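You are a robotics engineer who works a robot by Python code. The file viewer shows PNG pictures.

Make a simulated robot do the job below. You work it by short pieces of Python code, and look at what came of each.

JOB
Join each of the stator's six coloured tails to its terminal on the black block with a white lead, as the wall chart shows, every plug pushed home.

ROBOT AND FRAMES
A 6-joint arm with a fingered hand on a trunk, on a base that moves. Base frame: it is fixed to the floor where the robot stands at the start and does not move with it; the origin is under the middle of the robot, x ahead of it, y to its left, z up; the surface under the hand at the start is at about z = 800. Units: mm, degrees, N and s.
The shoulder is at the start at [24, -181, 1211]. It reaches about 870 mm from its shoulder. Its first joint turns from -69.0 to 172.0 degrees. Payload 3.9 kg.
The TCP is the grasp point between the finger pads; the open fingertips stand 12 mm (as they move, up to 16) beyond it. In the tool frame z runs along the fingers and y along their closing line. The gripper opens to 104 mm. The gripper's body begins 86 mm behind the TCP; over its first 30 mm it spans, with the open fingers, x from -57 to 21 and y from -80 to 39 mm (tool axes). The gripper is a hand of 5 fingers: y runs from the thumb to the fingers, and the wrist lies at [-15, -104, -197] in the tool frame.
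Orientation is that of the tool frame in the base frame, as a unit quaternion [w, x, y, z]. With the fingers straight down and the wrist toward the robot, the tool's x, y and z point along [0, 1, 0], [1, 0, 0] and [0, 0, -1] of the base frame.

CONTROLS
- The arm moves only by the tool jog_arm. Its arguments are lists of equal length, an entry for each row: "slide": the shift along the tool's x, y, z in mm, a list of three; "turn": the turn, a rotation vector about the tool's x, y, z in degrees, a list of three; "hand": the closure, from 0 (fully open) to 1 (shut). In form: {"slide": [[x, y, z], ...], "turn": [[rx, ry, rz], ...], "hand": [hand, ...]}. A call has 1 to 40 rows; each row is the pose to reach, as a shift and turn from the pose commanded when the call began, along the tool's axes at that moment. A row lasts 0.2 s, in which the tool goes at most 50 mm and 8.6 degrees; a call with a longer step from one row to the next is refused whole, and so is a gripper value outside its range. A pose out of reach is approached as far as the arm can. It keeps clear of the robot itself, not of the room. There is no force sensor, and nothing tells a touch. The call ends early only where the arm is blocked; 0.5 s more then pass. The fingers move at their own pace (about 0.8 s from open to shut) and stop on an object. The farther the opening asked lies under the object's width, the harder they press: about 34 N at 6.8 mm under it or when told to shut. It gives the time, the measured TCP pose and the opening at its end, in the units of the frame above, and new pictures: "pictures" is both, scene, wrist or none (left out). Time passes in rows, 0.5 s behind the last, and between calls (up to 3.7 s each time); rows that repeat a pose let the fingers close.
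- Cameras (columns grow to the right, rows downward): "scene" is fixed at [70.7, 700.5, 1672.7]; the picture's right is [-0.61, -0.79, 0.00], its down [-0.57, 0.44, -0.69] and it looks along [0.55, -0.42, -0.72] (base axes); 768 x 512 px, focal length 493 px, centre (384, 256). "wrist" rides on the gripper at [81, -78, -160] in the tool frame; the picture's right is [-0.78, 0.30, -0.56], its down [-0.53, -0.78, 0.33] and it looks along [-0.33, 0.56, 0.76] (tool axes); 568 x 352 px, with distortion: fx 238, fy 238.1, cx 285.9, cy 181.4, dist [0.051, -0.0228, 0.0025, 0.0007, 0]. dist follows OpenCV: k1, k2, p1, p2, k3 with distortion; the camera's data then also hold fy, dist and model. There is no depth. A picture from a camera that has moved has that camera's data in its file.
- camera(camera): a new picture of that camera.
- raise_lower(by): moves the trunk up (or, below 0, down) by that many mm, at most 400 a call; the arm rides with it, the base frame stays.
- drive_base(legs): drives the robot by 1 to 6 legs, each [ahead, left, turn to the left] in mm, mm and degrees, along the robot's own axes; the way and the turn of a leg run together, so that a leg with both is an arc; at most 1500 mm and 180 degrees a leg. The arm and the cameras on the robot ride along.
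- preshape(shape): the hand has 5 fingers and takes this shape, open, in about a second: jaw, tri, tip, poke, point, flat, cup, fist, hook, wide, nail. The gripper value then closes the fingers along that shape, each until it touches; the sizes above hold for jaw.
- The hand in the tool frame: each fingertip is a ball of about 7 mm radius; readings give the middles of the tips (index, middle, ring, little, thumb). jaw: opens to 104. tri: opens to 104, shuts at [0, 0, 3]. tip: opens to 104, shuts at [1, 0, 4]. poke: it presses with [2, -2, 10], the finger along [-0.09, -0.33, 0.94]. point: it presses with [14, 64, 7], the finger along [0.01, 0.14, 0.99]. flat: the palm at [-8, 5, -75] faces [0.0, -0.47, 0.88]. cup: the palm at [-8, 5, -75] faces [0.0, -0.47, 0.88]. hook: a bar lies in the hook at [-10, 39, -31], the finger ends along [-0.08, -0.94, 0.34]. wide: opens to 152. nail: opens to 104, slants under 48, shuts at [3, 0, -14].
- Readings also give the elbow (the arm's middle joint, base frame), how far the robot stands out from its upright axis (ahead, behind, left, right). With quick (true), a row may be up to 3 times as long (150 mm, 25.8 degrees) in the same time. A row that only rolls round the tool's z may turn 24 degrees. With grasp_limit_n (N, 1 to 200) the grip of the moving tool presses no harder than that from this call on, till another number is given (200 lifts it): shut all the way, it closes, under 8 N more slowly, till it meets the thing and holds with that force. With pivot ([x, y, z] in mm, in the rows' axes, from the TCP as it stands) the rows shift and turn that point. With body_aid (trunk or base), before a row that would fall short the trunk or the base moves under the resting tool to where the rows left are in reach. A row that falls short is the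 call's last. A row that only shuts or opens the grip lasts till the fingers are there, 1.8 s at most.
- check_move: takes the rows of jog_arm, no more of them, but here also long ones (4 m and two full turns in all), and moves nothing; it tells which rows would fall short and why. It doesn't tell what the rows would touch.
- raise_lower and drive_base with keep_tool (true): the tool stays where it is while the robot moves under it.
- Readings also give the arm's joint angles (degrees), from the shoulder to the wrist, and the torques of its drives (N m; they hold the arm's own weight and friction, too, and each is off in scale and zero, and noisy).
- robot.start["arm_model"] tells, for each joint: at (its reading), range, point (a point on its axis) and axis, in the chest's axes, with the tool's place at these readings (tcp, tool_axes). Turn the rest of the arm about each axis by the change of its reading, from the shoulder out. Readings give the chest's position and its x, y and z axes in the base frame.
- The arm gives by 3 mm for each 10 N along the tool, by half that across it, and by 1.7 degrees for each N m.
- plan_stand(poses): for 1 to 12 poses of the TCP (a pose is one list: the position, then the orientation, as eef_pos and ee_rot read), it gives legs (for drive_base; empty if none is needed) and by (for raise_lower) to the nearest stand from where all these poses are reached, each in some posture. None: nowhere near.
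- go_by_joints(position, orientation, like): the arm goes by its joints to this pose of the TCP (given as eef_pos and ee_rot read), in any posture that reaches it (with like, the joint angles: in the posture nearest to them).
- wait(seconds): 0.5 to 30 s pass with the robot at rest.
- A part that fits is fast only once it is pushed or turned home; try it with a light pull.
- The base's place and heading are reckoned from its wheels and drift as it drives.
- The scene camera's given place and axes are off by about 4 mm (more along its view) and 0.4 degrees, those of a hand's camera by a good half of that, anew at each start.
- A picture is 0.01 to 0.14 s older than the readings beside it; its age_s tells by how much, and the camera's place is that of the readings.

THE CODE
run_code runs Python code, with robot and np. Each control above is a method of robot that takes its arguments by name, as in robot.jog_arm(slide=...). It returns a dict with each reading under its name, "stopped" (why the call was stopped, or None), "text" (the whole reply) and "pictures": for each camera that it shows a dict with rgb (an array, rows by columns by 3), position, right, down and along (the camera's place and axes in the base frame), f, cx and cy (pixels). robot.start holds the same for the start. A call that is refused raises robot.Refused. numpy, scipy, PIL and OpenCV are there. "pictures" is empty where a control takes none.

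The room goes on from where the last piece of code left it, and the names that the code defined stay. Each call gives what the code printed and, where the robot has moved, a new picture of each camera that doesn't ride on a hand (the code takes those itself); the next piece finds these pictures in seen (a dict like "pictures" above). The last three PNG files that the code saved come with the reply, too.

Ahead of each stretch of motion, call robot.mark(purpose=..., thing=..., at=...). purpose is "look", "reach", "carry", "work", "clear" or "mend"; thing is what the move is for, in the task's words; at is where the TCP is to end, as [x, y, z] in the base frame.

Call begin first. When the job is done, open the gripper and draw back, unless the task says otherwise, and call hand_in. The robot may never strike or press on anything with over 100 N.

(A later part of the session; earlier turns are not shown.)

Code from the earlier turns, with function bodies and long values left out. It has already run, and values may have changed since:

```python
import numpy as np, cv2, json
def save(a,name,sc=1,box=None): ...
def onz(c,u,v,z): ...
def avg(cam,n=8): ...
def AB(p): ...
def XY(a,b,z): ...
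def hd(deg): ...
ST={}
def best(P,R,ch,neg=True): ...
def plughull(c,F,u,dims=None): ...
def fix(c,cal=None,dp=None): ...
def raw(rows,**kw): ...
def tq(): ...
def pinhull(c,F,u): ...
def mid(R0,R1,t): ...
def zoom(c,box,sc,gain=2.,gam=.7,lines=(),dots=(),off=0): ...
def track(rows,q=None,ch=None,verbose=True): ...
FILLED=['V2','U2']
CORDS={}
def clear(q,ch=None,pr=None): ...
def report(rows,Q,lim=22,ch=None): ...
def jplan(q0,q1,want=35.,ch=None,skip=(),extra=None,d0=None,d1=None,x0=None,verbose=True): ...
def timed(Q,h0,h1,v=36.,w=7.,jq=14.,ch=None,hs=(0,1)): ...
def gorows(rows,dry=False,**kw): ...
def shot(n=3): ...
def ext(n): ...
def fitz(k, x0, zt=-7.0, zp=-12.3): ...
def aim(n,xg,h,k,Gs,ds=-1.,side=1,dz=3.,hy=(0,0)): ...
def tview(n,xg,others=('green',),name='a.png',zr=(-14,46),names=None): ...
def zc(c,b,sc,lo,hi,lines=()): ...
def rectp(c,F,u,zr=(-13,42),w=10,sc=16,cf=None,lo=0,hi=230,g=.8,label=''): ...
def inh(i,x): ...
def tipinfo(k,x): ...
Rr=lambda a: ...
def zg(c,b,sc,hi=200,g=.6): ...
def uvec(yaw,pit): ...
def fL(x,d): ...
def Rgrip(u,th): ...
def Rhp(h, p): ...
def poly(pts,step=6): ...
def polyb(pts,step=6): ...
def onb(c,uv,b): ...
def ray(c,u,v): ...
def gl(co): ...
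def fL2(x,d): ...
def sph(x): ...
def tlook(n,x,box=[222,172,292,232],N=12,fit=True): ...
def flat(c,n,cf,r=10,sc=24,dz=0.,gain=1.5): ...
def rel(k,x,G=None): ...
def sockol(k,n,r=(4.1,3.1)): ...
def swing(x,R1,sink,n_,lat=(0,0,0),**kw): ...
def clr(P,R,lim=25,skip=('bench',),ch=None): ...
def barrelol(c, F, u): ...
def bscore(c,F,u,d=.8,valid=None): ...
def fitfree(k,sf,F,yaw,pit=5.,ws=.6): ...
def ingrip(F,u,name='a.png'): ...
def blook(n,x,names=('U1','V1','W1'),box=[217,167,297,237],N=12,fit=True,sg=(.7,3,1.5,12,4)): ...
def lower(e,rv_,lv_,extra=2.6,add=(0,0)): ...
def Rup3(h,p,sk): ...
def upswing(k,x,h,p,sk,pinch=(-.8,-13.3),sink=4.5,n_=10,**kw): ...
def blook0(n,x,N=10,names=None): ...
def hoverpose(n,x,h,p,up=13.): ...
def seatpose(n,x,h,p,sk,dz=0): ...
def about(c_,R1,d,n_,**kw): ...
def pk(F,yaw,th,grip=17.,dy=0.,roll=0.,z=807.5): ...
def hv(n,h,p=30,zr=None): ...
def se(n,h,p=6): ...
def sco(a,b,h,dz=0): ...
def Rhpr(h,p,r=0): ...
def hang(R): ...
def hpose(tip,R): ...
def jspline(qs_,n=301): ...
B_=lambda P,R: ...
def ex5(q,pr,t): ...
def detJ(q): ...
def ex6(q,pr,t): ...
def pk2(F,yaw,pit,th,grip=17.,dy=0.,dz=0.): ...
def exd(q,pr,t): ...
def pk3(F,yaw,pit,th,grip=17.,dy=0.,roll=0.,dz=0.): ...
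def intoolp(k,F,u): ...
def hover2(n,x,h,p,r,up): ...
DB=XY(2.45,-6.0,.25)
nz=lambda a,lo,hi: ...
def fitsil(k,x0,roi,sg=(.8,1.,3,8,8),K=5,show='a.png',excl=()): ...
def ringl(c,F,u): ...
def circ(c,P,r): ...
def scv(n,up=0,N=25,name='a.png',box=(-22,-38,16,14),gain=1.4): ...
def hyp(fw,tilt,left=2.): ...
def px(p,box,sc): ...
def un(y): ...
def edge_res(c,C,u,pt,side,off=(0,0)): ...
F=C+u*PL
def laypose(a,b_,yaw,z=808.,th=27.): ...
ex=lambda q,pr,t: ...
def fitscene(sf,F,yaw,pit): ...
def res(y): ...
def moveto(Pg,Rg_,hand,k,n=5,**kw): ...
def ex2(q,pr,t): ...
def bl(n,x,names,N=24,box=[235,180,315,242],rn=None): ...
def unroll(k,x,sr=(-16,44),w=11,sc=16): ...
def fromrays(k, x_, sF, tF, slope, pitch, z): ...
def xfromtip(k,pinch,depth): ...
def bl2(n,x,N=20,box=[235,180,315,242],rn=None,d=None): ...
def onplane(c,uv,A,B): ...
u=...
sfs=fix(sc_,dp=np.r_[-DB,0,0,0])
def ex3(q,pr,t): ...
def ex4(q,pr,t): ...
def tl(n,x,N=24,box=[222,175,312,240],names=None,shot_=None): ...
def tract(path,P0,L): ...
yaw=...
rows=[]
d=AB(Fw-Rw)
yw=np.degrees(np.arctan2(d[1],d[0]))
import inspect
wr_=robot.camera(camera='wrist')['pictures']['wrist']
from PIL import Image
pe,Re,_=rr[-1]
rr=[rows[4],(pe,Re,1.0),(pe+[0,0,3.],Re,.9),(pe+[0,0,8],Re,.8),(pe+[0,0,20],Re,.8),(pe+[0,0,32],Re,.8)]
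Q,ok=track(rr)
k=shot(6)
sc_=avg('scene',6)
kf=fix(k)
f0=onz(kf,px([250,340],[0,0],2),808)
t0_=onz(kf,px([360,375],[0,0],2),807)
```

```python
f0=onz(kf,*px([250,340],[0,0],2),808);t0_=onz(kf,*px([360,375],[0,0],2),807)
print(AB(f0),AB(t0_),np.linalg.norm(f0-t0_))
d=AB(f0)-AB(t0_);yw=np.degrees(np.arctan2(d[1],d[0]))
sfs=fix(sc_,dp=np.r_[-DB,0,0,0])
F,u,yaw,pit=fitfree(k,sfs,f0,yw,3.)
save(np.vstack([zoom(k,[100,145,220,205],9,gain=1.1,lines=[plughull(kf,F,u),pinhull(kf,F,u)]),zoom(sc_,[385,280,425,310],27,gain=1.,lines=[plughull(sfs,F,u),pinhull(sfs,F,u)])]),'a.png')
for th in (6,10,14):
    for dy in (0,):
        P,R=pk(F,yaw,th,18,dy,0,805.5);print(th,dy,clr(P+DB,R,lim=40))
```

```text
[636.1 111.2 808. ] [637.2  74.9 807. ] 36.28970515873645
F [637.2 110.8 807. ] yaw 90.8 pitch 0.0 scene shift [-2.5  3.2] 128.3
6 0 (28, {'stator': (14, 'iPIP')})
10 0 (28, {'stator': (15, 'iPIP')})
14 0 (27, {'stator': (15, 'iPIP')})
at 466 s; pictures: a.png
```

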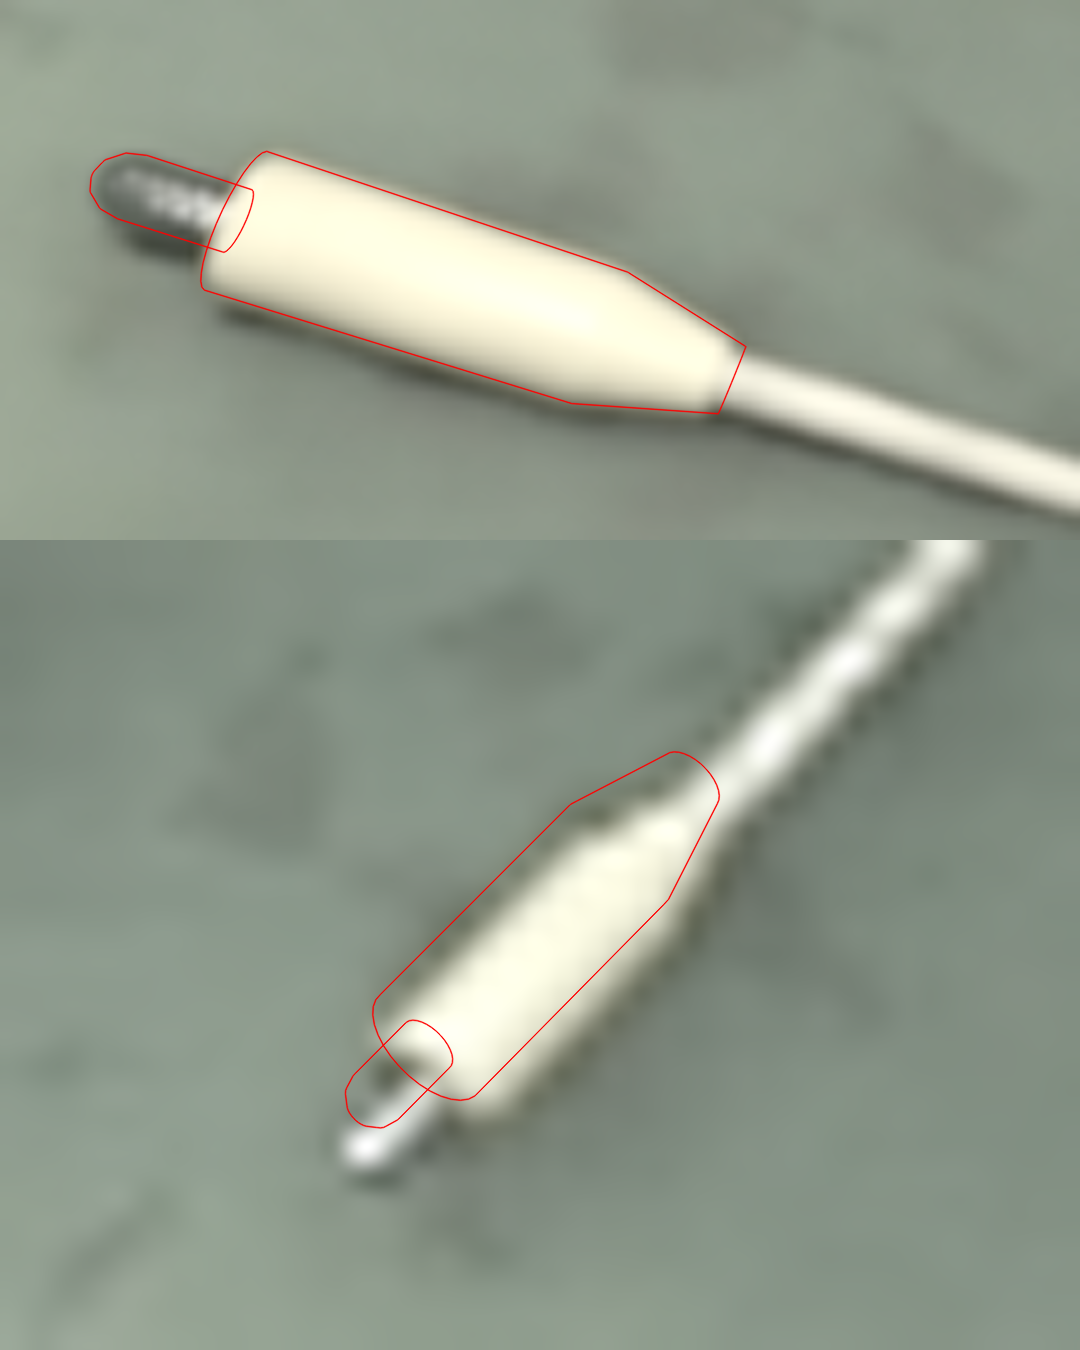

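```python
print(FILLED, list(CORDS))
for th in (12,):
  xg=np.array([-.8,-11.5,18,th,0.])
  for h in (10,16,22,28,34):
    for p,r in((31,-12),(34,-8)):
        P,R=hover2('W1',xg,h,p,r,6);print('hover',th,h,p,r,clr(P,R,lim=22))
    for p in (20,24):
        P,R=seatpose('W1',xg,h,p,0,0);print('  seat',th,h,p,clr(P,R,lim=22))
```

```text
['V2', 'U2', 'green', 'W2', 'red', 'U1', 'purple', 'yellow', 'V1', 'pink'] ['G', 'W2', 'L1', 'L6', 'V2']
hover 12 10 31 -12 (36, {'block': (22, 'iDIP'), 'plug V1': (-8, 'iDIP'), 'cord L1': (9, 'cPIP'), 'cord L6': (-6, 'cDIP'), 'cord V2': (13, 'tprox')})
hover 12 10 34 -8 (38, {'plug V1': (-9, 'iDIP'), 'cord W2': (20, 'cDIP'), 'cord L1': (5, 'cPIP'), 'cord L6': (-8, 'cPIP'), 'cord V2': (12, 'tprox')})
  seat 12 10 20 (27, {'block': (13, 'iDIP'), 'plug V1': (-3, 'iDIP'), 'cord L6': (7, 'cPIP')})
  seat 12 10 24 (30, {'block': (13, 'iDIP'), 'plug V1': (-4, 'iDIP'), 'cord L6': (3, 'cPIP')})
hover 12 16 31 -12 (41, {'block': (22, 'iDIP'), 'plug V1': (-5, 'iDIP'), 'cord W2': (22, 'tIP'), 'cord L1': (13, 'cDIP'), 'cord L6': (-4, 'cDIP'), 'cord V2': (10, 'tprox')})
hover 12 16 34 -8 (43, {'plug V1': (-7, 'iDIP'), 'cord W2': (21, 'tprox'), 'cord L1': (8, 'cDIP'), 'cord L6': (-8, 'cDIP'), 'cord V2': (9, 'tprox')})
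  seat 12 16 20 (28, {'block': (13, 'iDIP'), 'stator': (19, 'tMCP'), 'plug V1': (0, 'iDIP'), 'cord L6': (10, 'iDIP')})
  seat 12 16 24 (33, {'block': (13, 'iDIP'), 'stator': (19, 'tMCP'), 'plug V1': (-1, 'iDIP'), 'cord L6': (7, 'cPIP'), 'cord V2': (22, 'tMCP')})
hover 12 22 31 -12 (44, {'block': (22, 'iDIP'), 'plug V1': (-1, 'iDIP'), 'cord W2': (19, 'tprox'), 'cord L1': (15, 'cDIP'), 'cord L6': (-2, 'cDIP'), 'cord V2': (8, 'tprox')})
hover 12 22 34 -8 (45, {'plug V1': (-3, 'iDIP'), 'cord W2': (18, 'tprox'), 'cord L1': (10, 'cDIP'), 'cord L6': (-7, 'cDIP'), 'cord V2': (6, 'tMCP')})
  seat 12 22 20 (29, {'block': (13, 'iDIP'), 'stator': (15, 'tmeta'), 'plug V1': (3, 'iDIP'), 'cord L6': (12, 'iDIP'), 'cord V2': (19, 'tMCP')})
  seat 12 22 24 (33, {'block': (13, 'iDIP'), 'stator': (15, 'tMCP'), 'blue': (20, 'flange2'), 'plug V1': (2, 'iDIP'), 'cord L6': (9, 'cDIP'), 'cord V2': (16, 'tMCP')})
hover 12 28 31 -12 (46, {'block': (22, 'iDIP'), 'plug V1': (3, 'iDIP'), 'plug pink': (21, 'wrist'), 'cord W2': (16, 'tprox'), 'cord L1': (18, 'cDIP'), 'cord L6': (0, 'cDIP'), 'cord V2': (4, 'tMCP')})
hover 12 28 34 -8 (47, {'plug V1': (0, 'iDIP'), 'plug pink': (17, 'wrist'), 'cord W2': (15, 'tprox'), 'cord L1': (12, 'cDIP'), 'cord L6': (-6, 'cDIP'), 'cord V2': (1, 'tMCP')})
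  seat 12 28 20 (30, {'block': (13, 'tIP'), 'stator': (8, 'tmeta'), 'blue': (10, 'flange2'), 'plug V1': (6, 'iDIP'), 'cord L6': (13, 'cDIP'), 'cord V2': (13, 'tmeta')})
  seat 12 28 24 (34, {'block': (13, 'tIP'), 'stator': (10, 'tmeta'), 'pink': (21, 'wrist'), 'blue': (6, 'flange2'), 'plug V1': (5, 'iDIP'), 'plug pink': (19, 'wrist'), 'cord L6': (9, 'cDIP'), 'cord V2': (11, 'tmeta')})
hover 12 34 31 -12 (48, {'block': (22, 'iDIP'), 'stator': (15, 'cam'), 'blue': (18, 'flange2'), 'plug V2': (20, 'tIP'), 'plug V1': (7, 'iDIP'), 'plug pink': (8, 'wrist'), 'cord W2': (13, 'tprox'), 'cord L1': (20, 'cDIP'), 'cord L6': (-1, 'tMCP'), 'cord V2': (0, 'tMCP')})
hover 12 34 34 -8 (49, {'stator': (19, 'cam'), 'blue': (18, 'flange2'), 'plug V2': (19, 'tIP'), 'plug V1': (4, 'iDIP'), 'plug pink': (4, 'wrist'), 'cord W2': (13, 'tprox'), 'cord L1': (14, 'cDIP'), 'cord L6': (-4, 'cDIP'), 'cord V2': (-3, 'tMCP')})
  seat 12 34 20 (33, {'block': (12, 'tIP'), 'stator': (3, 'tmeta'), 'pink': (4, 'wrist'), 'blue': (-3, 'flange2'), 'plug V1': (10, 'iDIP'), 'plug pink': (4, 'wrist'), 'cord L6': (13, 'cDIP'), 'cord V2': (5, 'flange')})
  seat 12 34 24 (37, {'block': (12, 'tIP'), 'stator': (5, 'tmeta'), 'pink': (3, 'wrist'), 'blue': (-7, 'flange2'), 'plug V1': (8, 'iDIP'), 'plug pink': (-1, 'wrist'), 'cord L6': (9, 'cDIP'), 'cord V2': (4, 'tmeta')})
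at 466 s; pictures: none, as the robot has not moved
```

```python
def short(c):
    m,d=c
    return m,None if d is None else ' '.join(f"{k}:{v[0]}{v[1]}" for k,v in d.items())
xg=np.array([-.8,-11.5,18,12,0.])
for h in (22,26,30):
    for p in (20,25):
        for sk in (-8,0,8):
            P,R=seatpose('W1',xg,h,p,sk,0);print('seat',h,p,sk,short(clr(P,R,lim=16)))
for h in (26,30):
    for p,r in((31,-16),(28,-20),(31,-12)):
      for up in (6,-2):
        P,R=hover2('W1',xg,h,p,r,up);print('hover',h,p,r,up,short(clr(P,R,lim=16)))
```

```text
seat 22 20 -8 (21, 'block:10tIP stator:12tmeta plug V1:3iDIP cord L6:9iDIP')
seat 22 20 0 (29, 'block:13iDIP stator:15tmeta plug V1:3iDIP cord L6:12iDIP')
seat 22 20 8 (36, 'block:9iDIP plug V1:4iDIP cord L6:16cDIP')
seat 22 25 -8 (27, 'block:10tIP stator:12tmeta plug V1:1iDIP cord L6:5cDIP')
seat 22 25 0 (34, 'block:13iDIP stator:15tMCP plug V1:1iDIP cord L6:8cDIP cord V2:16tMCP')
seat 22 25 8 (41, 'block:8iDIP plug V1:3iDIP cord L6:10cDIP cord V2:14tMCP')
seat 26 20 -8 (22, 'block:10tIP stator:7tmeta plug V1:5iDIP cord L6:9cDIP cord V2:12flange')
seat 26 20 0 (30, 'block:13iDIP stator:10tmeta blue:15flange2 plug V1:5iDIP cord L6:13cDIP cord V2:16tmeta')
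seat 26 20 8 (36, 'block:9iDIP stator:15tmeta plug V1:7iDIP cord V2:14tMCP')
seat 26 25 -8 (28, 'block:9tIP stator:8tmeta blue:11flange2 plug V1:3iDIP cord L6:4cDIP cord V2:13flange')
seat 26 25 0 (35, 'block:13tIP stator:12tmeta blue:10flange2 plug V1:4iDIP cord L6:8cDIP cord V2:13tMCP')
seat 26 25 8 (42, 'block:8iDIP blue:14flange2 plug V1:5iDIP cord L6:11cDIP cord V2:11tMCP')
seat 30 20 -8 (24, 'block:9tIP stator:3tmeta blue:7flange2 plug V1:7iDIP cord L6:9cDIP cord V2:5flange')
seat 30 20 0 (31, 'block:13tIP stator:6tmeta blue:6flange2 plug V1:7iDIP cord L6:13cDIP cord V2:11tmeta')
seat 30 20 8 (37, 'block:9iDIP stator:12tmeta blue:8flange2 plug V1:9iDIP cord V2:11tMCP')
seat 30 25 -8 (29, 'block:9tIP stator:4tmeta pink:12wrist blue:1flange2 plug V1:5iDIP plug pink:13wrist cord L6:4cDIP cord V2:7flange')
seat 30 25 0 (36, 'block:13tIP stator:9tmeta pink:15wrist blue:1flange2 plug V1:6iDIP plug pink:11wrist cord L6:8cDIP cord V2:9tmeta')
seat 30 25 8 (43, 'block:8iDIP stator:15tmeta blue:6flange2 plug V1:8iDIP plug pink:12wrist cord L6:12cDIP cord V2:8tMCP')
hover 26 31 -16 6 (46, 'plug V1:3iDIP cord W2:16tprox cord L6:1tMCP cord V2:7tMCP')
hover 26 31 -16 -2 (46, 'block:12iDIP plug V1:3iDIP cord L6:2cDIP cord V2:7tMCP')
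hover 26 28 -20 6 (45, 'plug V1:6iDIP cord L6:3tMCP cord V2:9tprox')
hover 26 28 -20 -2 (45, 'block:9iDIP plug V1:6iDIP cord L6:8cDIP cord V2:10tMCP')
hover 26 31 -12 6 (45, 'plug V1:2iDIP cord L6:0cDIP cord V2:6tMCP')
hover 26 31 -12 -2 (46, 'block:14iDIP plug V1:2iDIP cord L6:0cDIP cord V2:6tMCP')
hover 30 31 -16 6 (47, 'plug V1:6iDIP cord W2:14tprox cord L6:-1tMCP cord V2:4tMCP')
hover 30 31 -16 -2 (48, 'block:12iDIP plug V1:6iDIP cord L6:4cDIP cord V2:4tMCP')
hover 30 28 -20 6 (46, 'plug V1:8iDIP cord W2:15tprox cord L6:0tMCP cord V2:8tMCP')
hover 30 28 -20 -2 (46, 'block:9iDIP plug V1:8iDIP cord L6:6tMCP cord V2:7tMCP')
hover 30 31 -12 6 (46, 'plug V1:4iDIP cord W2:15tprox cord L6:0tMCP cord V2:3tMCP')
hover 30 31 -12 -2 (47, 'block:14iDIP plug V1:4iDIP plug pink:13wrist cord L6:1cDIP cord V2:3tMCP')
at 466 s; pictures: none, as the robot has not moved
```

```python
Pg,Rg_=pk(F,yaw,14,18,0,0,805.5)
Ph=Pg-22*Rg_[:,2]
m_,q1=best(Ph,Rg_,ST['ch']);print(m_,q1,ST['q'])
p0=ST['cp'].copy();R0=ST['cR'].copy();n=7
def ss(t):return t*t*(3-2*t)
rows=[(p0+(Ph-p0)*ss((i+1)/n)+[0,0,8*np.sin(np.pi*(i+1)/n)],mid(R0,Rg_,ss((i+1)/n)),.8) for i in range(n)]
Q=gorows(rows,dry=True);print([round(detJ(q),2) for q in Q])
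```

```text
23 [-16.   30.9 120.1   3.2 -68.6  66.4] [-35.   54.8 126.5   3.3 -72.3  96.3]
rows 7 err 0 maxstep 6.2 margin 18.0 body 27.8 6 min|q6| 69.0 minq4 120.0 end [-16.   30.8 120.    3.1 -68.7  66.3]
  near: {'bench': (16, 'itip', 6), 'stator': (17, 'iPIP', 6)}
every row is in reach
fingertips at the last pose, as now bent (base frame): [[619.0, 232.0, 826.0], [602.0, 208.0, 857.0], [603.0, 190.0, 860.0], [605.0, 178.0, 865.0], [584.0, 222.0, 828.0]]
[np.float64(-0.19), np.float64(-0.23), np.float64(-0.29), np.float64(-0.35), np.float64(-0.41), np.float64(-0.46), np.float64(-0.48)]
at 466 s; pictures: scene
```

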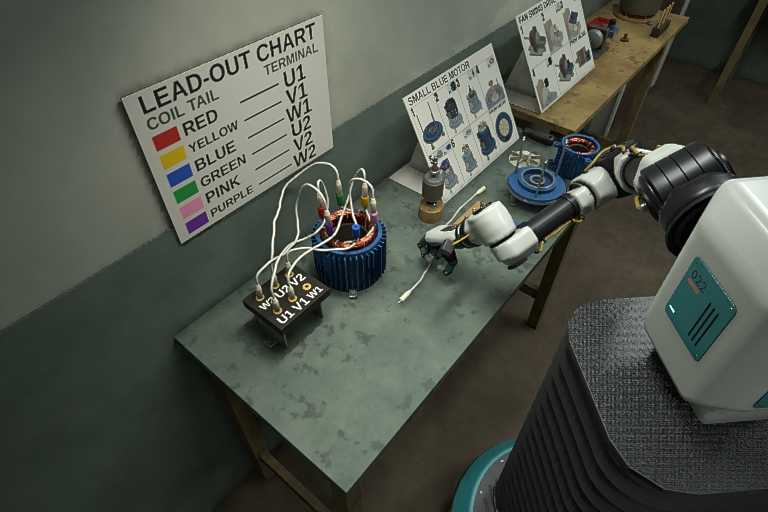

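```python
robot.mark(purpose='reach',thing='left plug of the last white lead',at=[float(v) for v in Pg])
gorows(rows)
k=shot(8);kf=fix(k)
F,u,yaw,pit=fitfree(k,sfs,F,yaw,3.)
save(zoom(k,[215,160,335,260],9,gain=1.2,lines=[plughull(kf,F,u),pinhull(kf,F,u)]),'a.png')
```

```text
rows 7 err 0 maxstep 6.2 margin 18.0 body 27.8 6 min|q6| 69.0 minq4 120.0 end [-16.   30.8 120.    3.1 -68.7  66.3]
  near: {'bench': (16, 'itip', 6), 'stator': (17, 'iPIP', 6)}
t 468.6 stopped None pos [601.9, 228.3, 812.2] AB [638.   85.9 812.2] gap 20.7 tips [2.2, 18.2, -12.5] [2.3, -18.0, -15.4] 
  q [-17.1, 31.8, 0.0, 120.8, 3.2, -68.2, 67.3] tq [2.47, 9.14, 0.6, 6.17, -1.09, 0.66, 0.01] chest [75.2, 86.9, 1238.0]
  miss [ 0.3 -2.2  0.1] [ 0.  -0.2  0.2]
F [636.4 112.2 807.6] yaw 90.1 pitch 0.0 scene shift [-1.8  2.3] 120.1
at 469 s; pictures: scene, a.png
```

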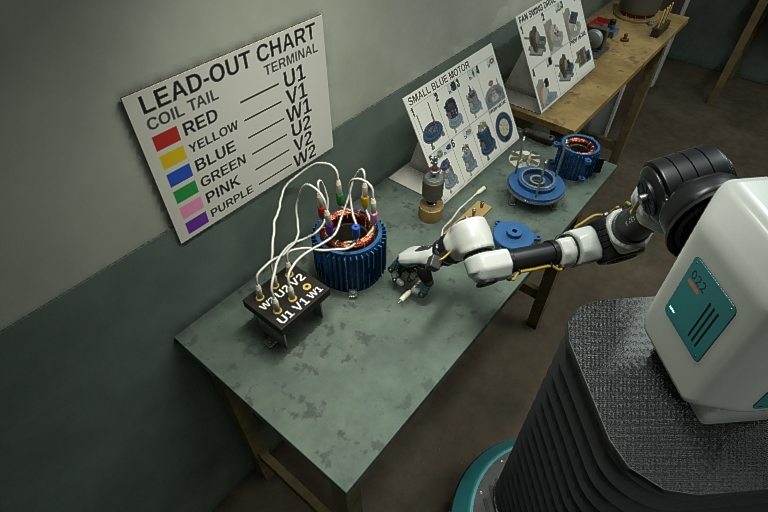

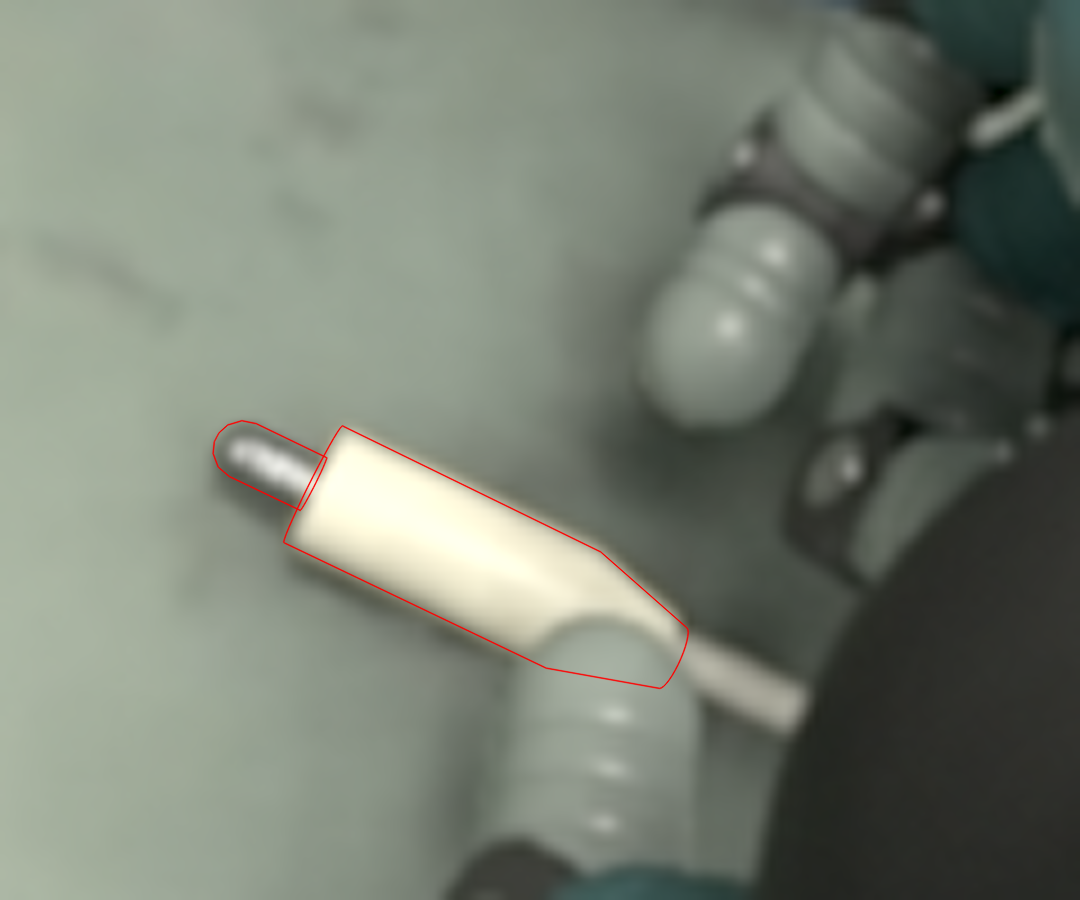

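```python
Pg,Rg_=pk(F,yaw,14,18,0,0,805.5)
moveto(Pg,Rg_,.8,k)
k=ingrip(F,u)
```

```text
rows 5 err 0 maxstep 2.5 margin 25.0 body 22.1 4 min|q6| 67.0 minq4 116.0 end [-13.9  25.1 115.7  -0.3 -66.7  63.3]
  near: {'bench': (-5, 'itip', 4)}
t 470.0 stopped None pos [598.4, 236.0, 793.8] AB [636.3  94.2 793.8] gap 20.7 tips [2.0, 18.3, -14.3] [2.3, -18.0, -15.4] 
  q [-15.2, 26.3, 0.0, 117.2, 0.0, -66.6, 64.2] tq [1.44, 7.62, 0.71, 5.58, -0.71, 0.54, -0.01] chest [74.7, 86.8, 1238.0]
  miss [-0.7 -2.8  3.3] [-0.  -0.2  0.4]
F [ 1.1 -0.9  2.1]
axis at x=3 [  3.    0.5 -14. ] grip 18.3 pitch 14.1 skew 0.1
at 470 s; pictures: scene, a.png
```

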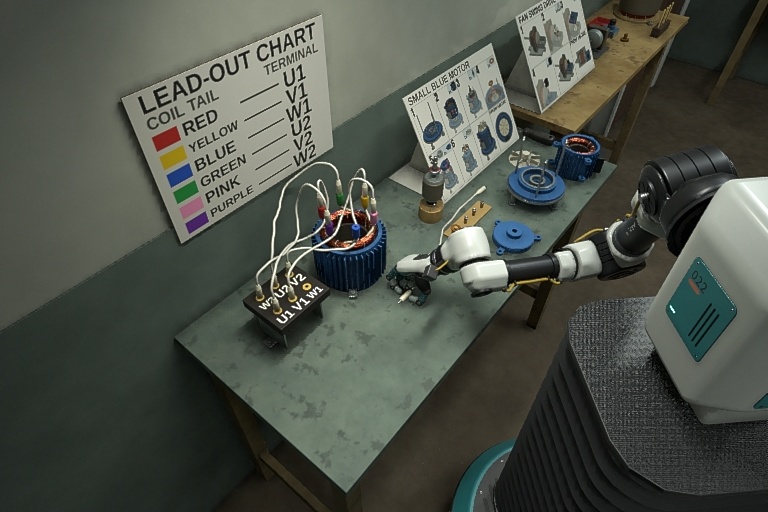

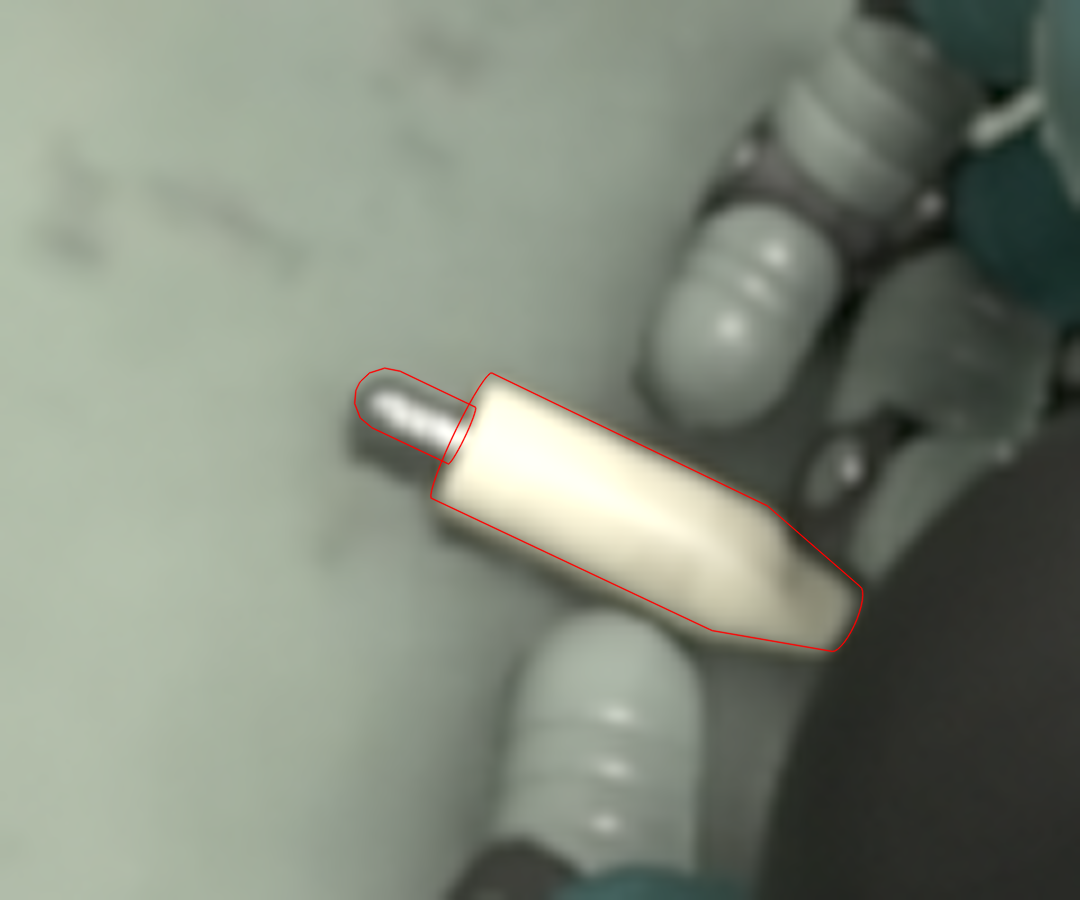

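```python
raw([(ST['cp'],None,1.)],grasp_limit_n=5)
k_pick=ingrip(F,u);print(k_pick['tips'])
sc_=avg('scene',6);save(zoom(sc_,[390,160,530,310],8,gain=1.2),'s.png')
```

```text
t 470.8 stopped None pos [598.5, 236.1, 793.9] AB [636.4  94.3 793.9] gap 9.6 tips [3.2, 10.6, -13.4] [1.5, -13.8, -15.2] 
  q [-15.2, 26.4, 0.0, 117.2, 0.0, -66.6, 64.2] tq [2.07, 7.52, 0.56, 5.18, -0.66, 0.39, -0.09] chest [74.8, 87.0, 1238.0]
  miss [-0.6 -2.7  3.4] [ 0.1 -0.2  0.4]
axis at x=3 [  3.    0.3 -13.9] grip 18.1 pitch 14.1 skew 0.1
[[3.2, 10.6, -13.4], [-8.9, -3.6, -47.9], [-24.9, -7.6, -54.7], [-35.8, -7.9, -62.3], [1.5, -13.8, -15.2]]
at 471 s; pictures: scene, a.png, s.png
```

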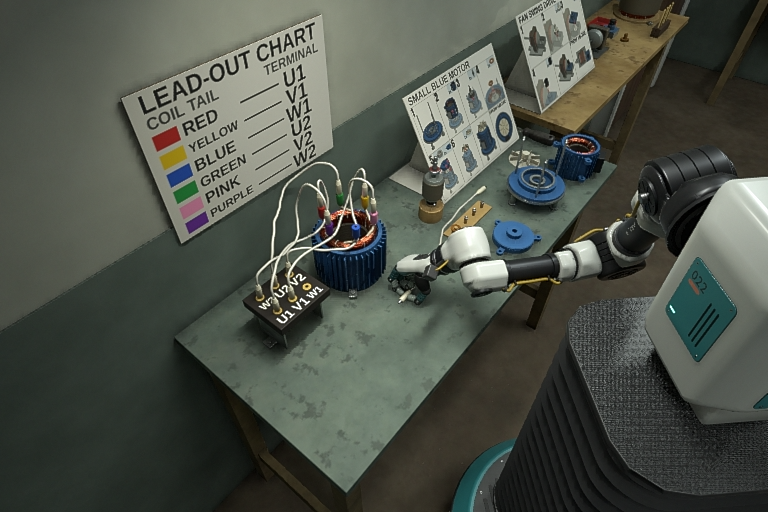

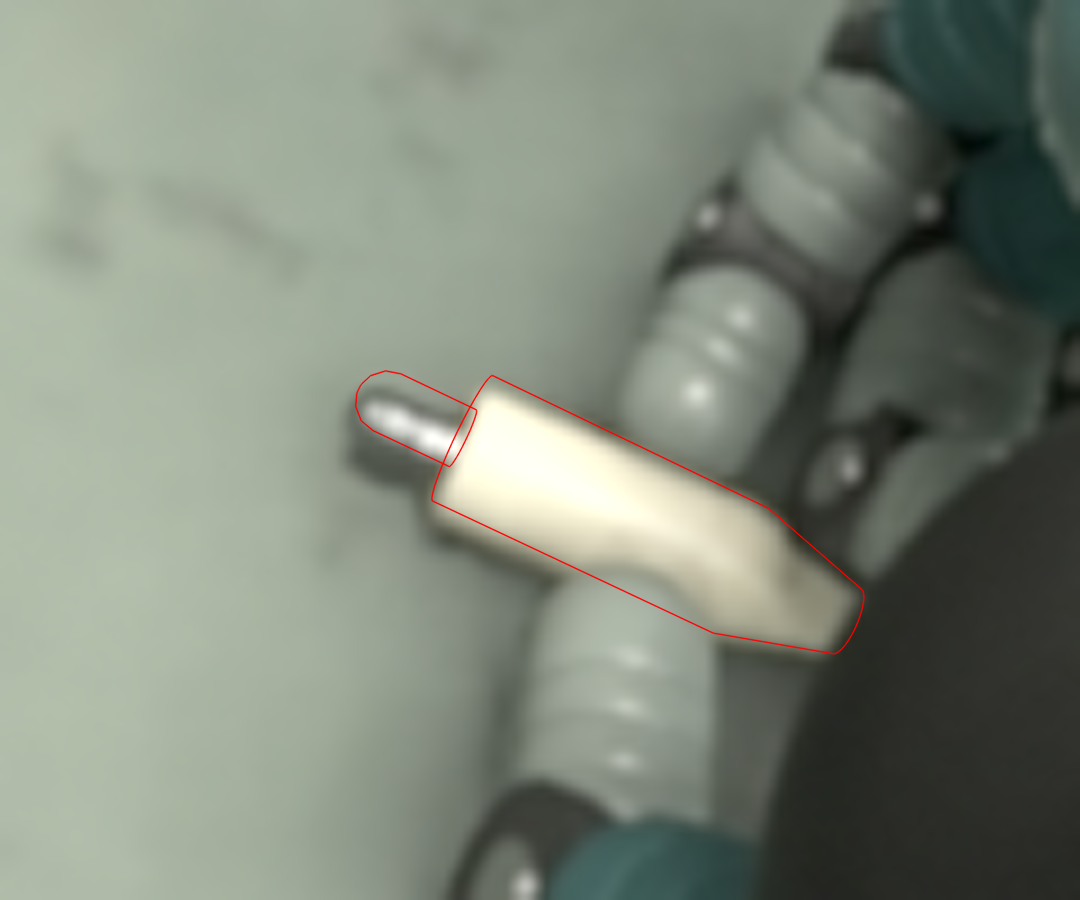

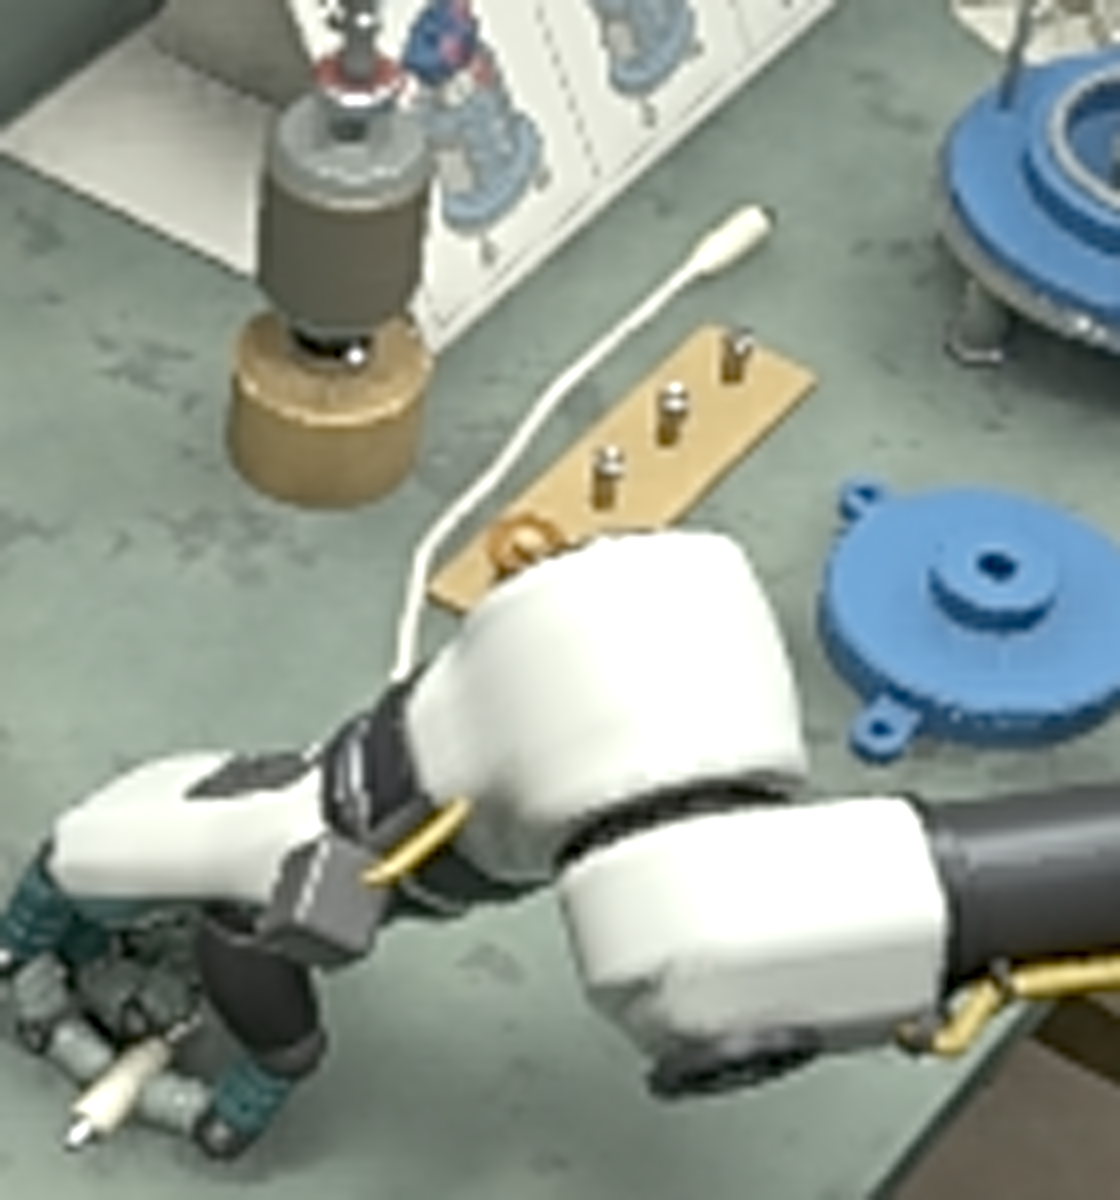

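```python
ZR=-0.1;sgn=-1
x=np.array([-.8,-13.3,18.3,14.,0.])
Pw,Rw=hover2('W1',x,27,30,-16,8)
print(short(clr(Pw,Rw,lim=20)))
Pw_=Pw-DB
m_,q1=best(Pw_,Rw,ST['ch'])
# approach point: back along the heading and a little up
Pa=Pw_-45*hd(27)+[0,0,8];m2,qa=best(Pa,Rw,ST['ch']);print(short(clr(Pa+DB,Rw,lim=25)))
p0=ST['cp'].copy();R0=ST['cR'].copy()
Pl=p0+XY(3,3,35);ml,ql=best(Pl,R0,ST['ch']);print(short(clr(Pl+DB,R0,lim=25)),ql,qa,q1)
def ex2(q,pr,t):
    g=AB(pr[0]+pr[1]@np.array([3,0,-14.]))
    return [150*max(0,.12-sgn*detJ(q)),.4*max(0,min(665,640+.35*(g[1]-95))-g[0])]
Qm=jplan(ql,qa,want=25,extra=ex2,d0=[0,0,1.],skip=())
Q=jspline([ST['q'],ql]+[Qm[i] for i in(40,80,120,160)]+[qa,q1])
rows=timed(Q,1.,1.,v=30,w=6.5)
Qq=gorows(rows,dry=True)
for r_,q in zip(rows,Qq):print(AB(r_[0]+r_[1]@np.array([3,0,-14.])).round(),round(detJ(q),2),{k_:(round(v[0]),v[1]) for k_,v in clear(q,None,(r_[0]+DB,r_[1])).items() if v[0]<18})
```

```text
(46, 'plug V1:3iDIP cord W2:15tprox cord L1:20cDIP cord L6:1tMCP cord V2:7tMCP')
(34, 'cord L6:25tIP')
(23, 'stator:12iPIP') [-12.7  28.6 120.7   2.6 -72.6  64.7] [ 15.3  27.  109.4  45.5 -65.  -97.9] [  23.2   24.1   97.6   46.4  -64.7 -104.6]
via [-17. -12.  16. -55.  15. -17.  -2.  -6.  13. -13.  -4.   2.] cost 9.5
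rows 29 err 0 maxstep 8.2 margin 17.0 body 18.3 13 min|q6| 64.0 minq4 98.0 end [  23.2   24.1   97.6   46.4  -64.7 -104.6]
  near: {'bench': (6, 'itip', 0), 'stator': (14, 'iPIP', 2), 'cord L6': (3, 'tMCP', 28), 'block': (20, 'iDIP', 28), 'plug V1': (2, 'itip', 28), 'cord W2': (17, 'tprox', 28), 'cord V2': (11, 'tMCP', 28), 'plug V2': (21, 'tIP', 28), 'cord L1': (21, 'cDIP', 28)}
every row is in reach
fingertips at the last pose, as now bent (base frame): [[673.0, 449.0, 933.0], [662.0, 427.0, 964.0], [662.0, 429.0, 981.0], [660.0, 430.0, 994.0], [689.0, 433.0, 941.0]]
[637.  94. 816.] -0.55 {'bench': (6, 'itip'), 'stator': (16, 'iPIP')}
[640.  98. 833.] -0.52 {'stator': (12, 'iPIP')}
[641. 101. 848.] -0.48 {'stator': (12, 'iPIP')}
[641. 101. 855.] -0.47 {'stator': (13, 'iPIP')}
[640. 102. 862.] -0.45 {'stator': (16, 'iPIP')}
[640. 102. 868.] -0.44 {}
[641. 102. 873.] -0.42 {}
[641. 102. 879.] -0.41 {}
[642. 102. 885.] -0.4 {}
[643. 104. 891.] -0.39 {}
[645. 106. 897.] -0.39 {}
[647. 110. 903.] -0.39 {}
[651. 117. 907.] -0.39 {}
[655. 124. 911.] -0.41 {}
[659. 133. 914.] -0.42 {}
[664. 143. 916.] -0.44 {}
[669. 154. 918.] -0.47 {}
[674. 167. 919.] -0.5 {}
[680. 180. 921.] -0.53 {}
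[685. 193. 923.] -0.57 {}
[690. 205. 925.] -0.6 {}
[695. 216. 928.] -0.63 {}
[699. 226. 931.] -0.66 {}
[704. 235. 935.] -0.69 {}
[710. 245. 938.] -0.72 {}
[721. 256. 942.] -0.77 {}
[744. 269. 941.] -0.89 {'cord L6': (11, 'tprox'), 'cord V2': (15, 'tprox')}
[759. 276. 936.] -0.96 {'plug V1': (8, 'iDIP'), 'cord W2': (17, 'tprox'), 'cord L6': (3, 'tMCP'), 'cord V2': (8, 'tprox')}
[763. 278. 935.] -0.99 {'plug V1': (3, 'iDIP'), 'cord W2': (15, 'tprox'), 'cord L6': (0, 'tMCP'), 'cord V2': (6, 'tprox')}
at 471 s; pictures: scene
```

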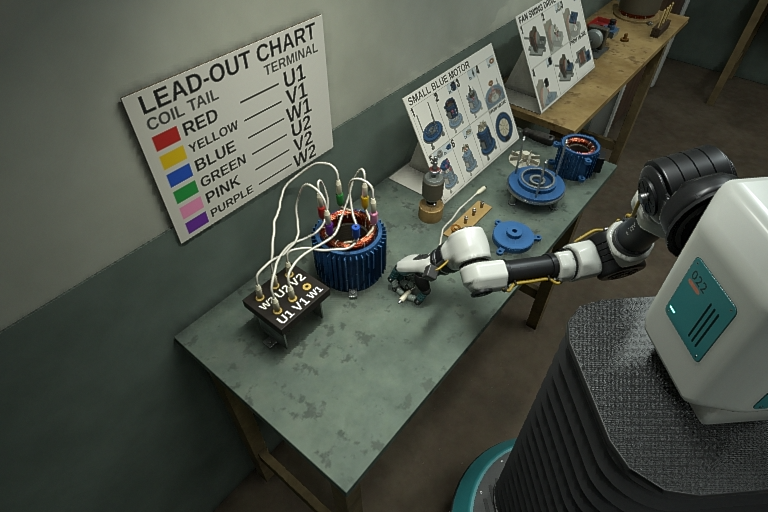

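```python
Pw_=Pw-DB-9*hd(40)+[0,0,1]
m_,q1=best(Pw_,Rw,ST['ch']);print(short(clr(Pw_+DB,Rw,lim=20)))
Q=jspline([ST['q'],ql]+[Qm[i] for i in(45,90,135,170)]+[qa,q1])
rows=[(ST['cp'].copy(),ST['cR'].copy(),1.)]+timed(Q,1.,1.,v=26,w=7)
Qq,ok=track(rows);report(rows,Qq,lim=14);print(ok,max(detJ(q) for q in Qq))
robot.mark(purpose='carry',thing='left plug of the last white lead to terminal W1',at=[float(v) for v in Pw-DB])
gorows(rows,grasp_limit_n=15)
ST['t0']=tq()
k=bl('W1',x,['V1','W1','V2','U2'])
sc_=avg('scene',6);save(zoom(sc_,[240,150,530,340],5,gain=1.2),'s.png')
```

```text
(43, 'plug V1:12iDIP cord L6:6tMCP cord V2:8tprox')
rows 28 err 0 maxstep 8.5 margin 17.0 body 18.2 13 min|q6| 64.0 minq4 100.0 end [  21.5   25.   100.    46.6  -64.6 -103.3]
  near: {'bench': (-5, 'itip', 0), 'stator': (14, 'iPIP', 3), 'cord L6': (8, 'tMCP', 27), 'plug V1': (11, 'itip', 27), 'cord V2': (13, 'tprox', 27)}
True -0.3871569320471789
rows 28 err 0 maxstep 8.5 margin 17.0 body 18.2 13 min|q6| 64.0 minq4 100.0 end [  21.5   25.   100.    46.6  -64.6 -103.3]
  near: {'bench': (-5, 'itip', 0), 'stator': (14, 'iPIP', 3), 'block': (21, 'iDIP', 27), 'plug V1': (11, 'itip', 27), 'cord L6': (8, 'tMCP', 27), 'cord V2': (13, 'tprox', 27), 'cord W2': (22, 'tIP', 27), 'plug V2': (30, 'tIP', 27), 'cord L1': (28, 'cDIP', 27)}
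t 477.6 stopped None pos [684.2, 443.8, 932.7] AB [767.  277.2 932.7] gap 6.5 tips [3.6, 8.8, -14.2] [3.0, -13.4, -15.8] 
  q [20.5, 26.0, 0.0, 101.9, 47.0, -64.7, -102.0] tq [10.78, 8.11, 0.86, 6.39, -0.18, 1.09, 0.03] chest [75.6, 88.4, 1236.4]
  miss [-0.6 -2.4  1.6] [0.2 0.1 0. ]
camera shift (a,b,z) [2.25, -5.75, 1.02] corr 0.86 ['V1', 'W1', 'V2', 'U2']
# 206 axis at x=3 [ 3.  -4.9 -9.9] tips [3.6, 8.8, -14.2] [3.0, -13.4, -15.8] pinch h 36.4 rigid-cmd [-1.1 -2.2  1. ]
tip-lip ray,left,z [-10.    2.5  11.1] slope 0.36 | if on the lip: ray 27.6 left 3.1
at 478 s; pictures: scene, a.png, b.png, s.png
```

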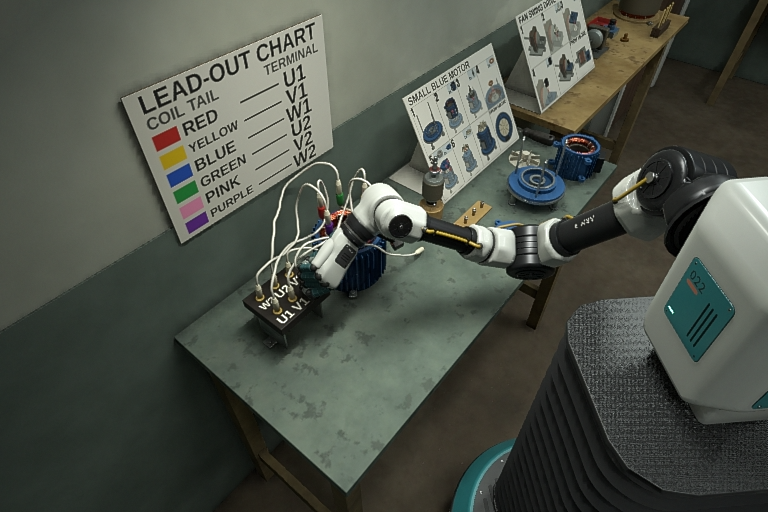

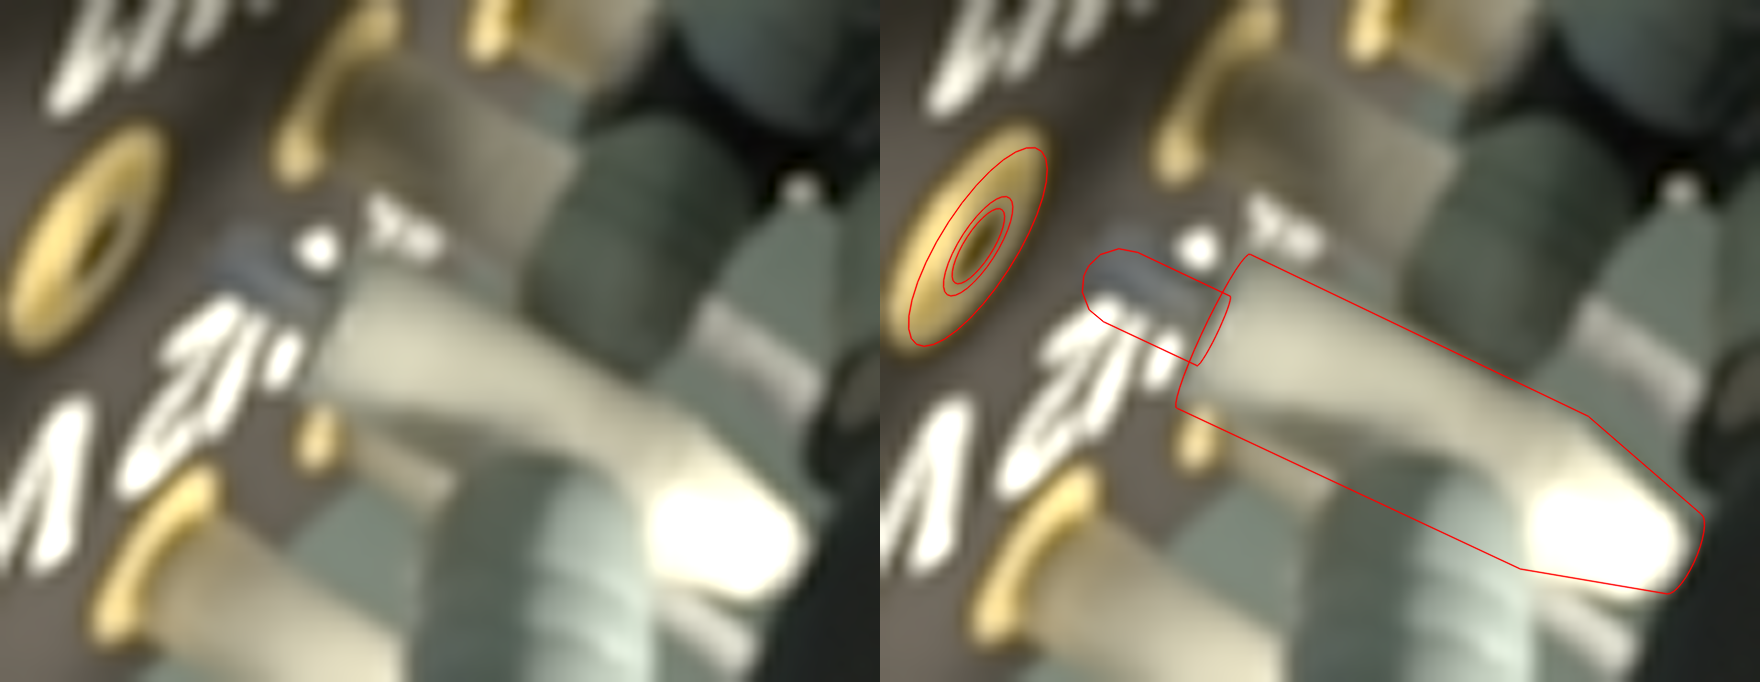

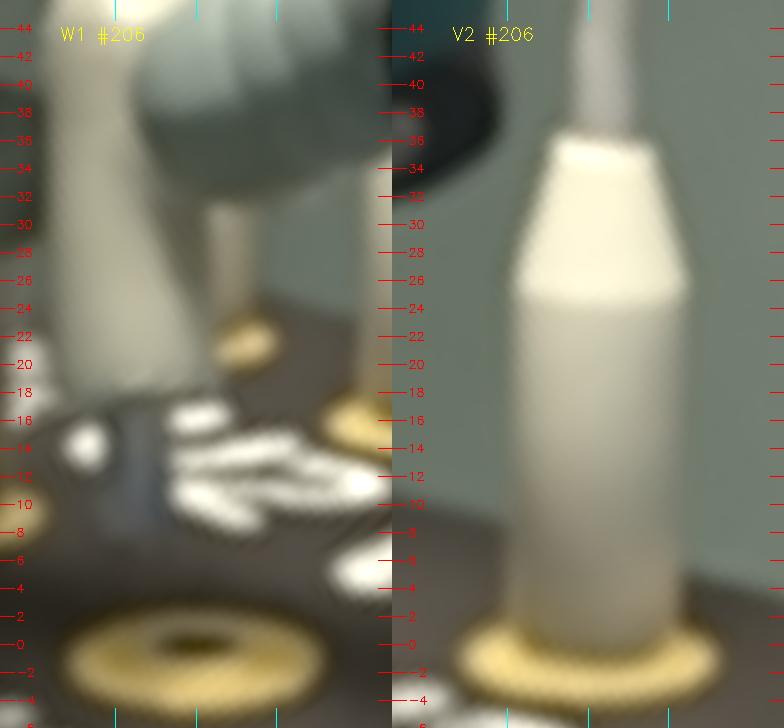

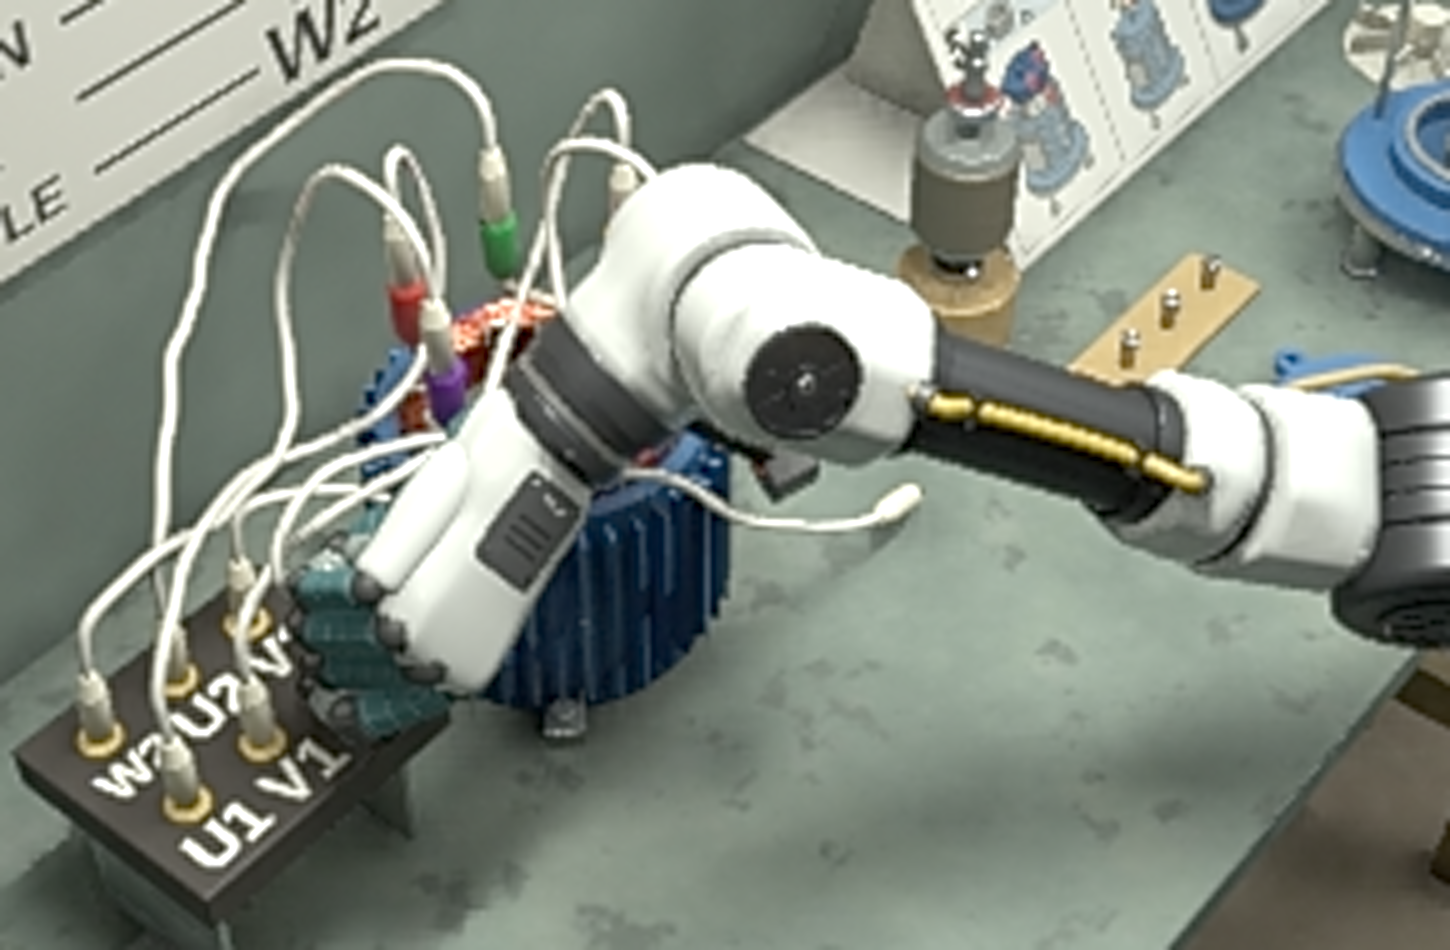

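```python
def unr(ks,x,name='a.png',gains=None):
    ims=[]
    for i,k_ in enumerate(ks):
        im,S_,T_,ang=unroll(k_,x,sc=20);g=1.0 if gains is None else gains[i]
        im=(255*np.clip(im*g/255,0,1)**.8).astype(np.uint8).copy()
        for s_ in range(-14,44,2):
            c_=int((s_+16)*20);cv2.line(im,(c_,0),(c_,18 if s_%10 else 34),(255,0,0),1)
            if s_%4==0:cv2.putText(im,str(s_),(c_-8,52),cv2.FONT_HERSHEY_SIMPLEX,.5,(255,0,0),1,cv2.LINE_AA)
        for t_ in range(-10,11,2):
            r_=int((t_+11)*20);cv2.line(im,(0,r_),(18,r_),(255,0,0),1);cv2.putText(im,str(t_),(20,r_+5),cv2.FONT_HERSHEY_SIMPLEX,.45,(255,0,0),1,cv2.LINE_AA)
        ims.append(im)
    save(np.vstack(ims),name);print('view angle',ang)
unr([k_pick,k],x,gains=[.9,1.3])
```

```text
view angle 6.6159390013729205
at 478 s; pictures: a.png
```

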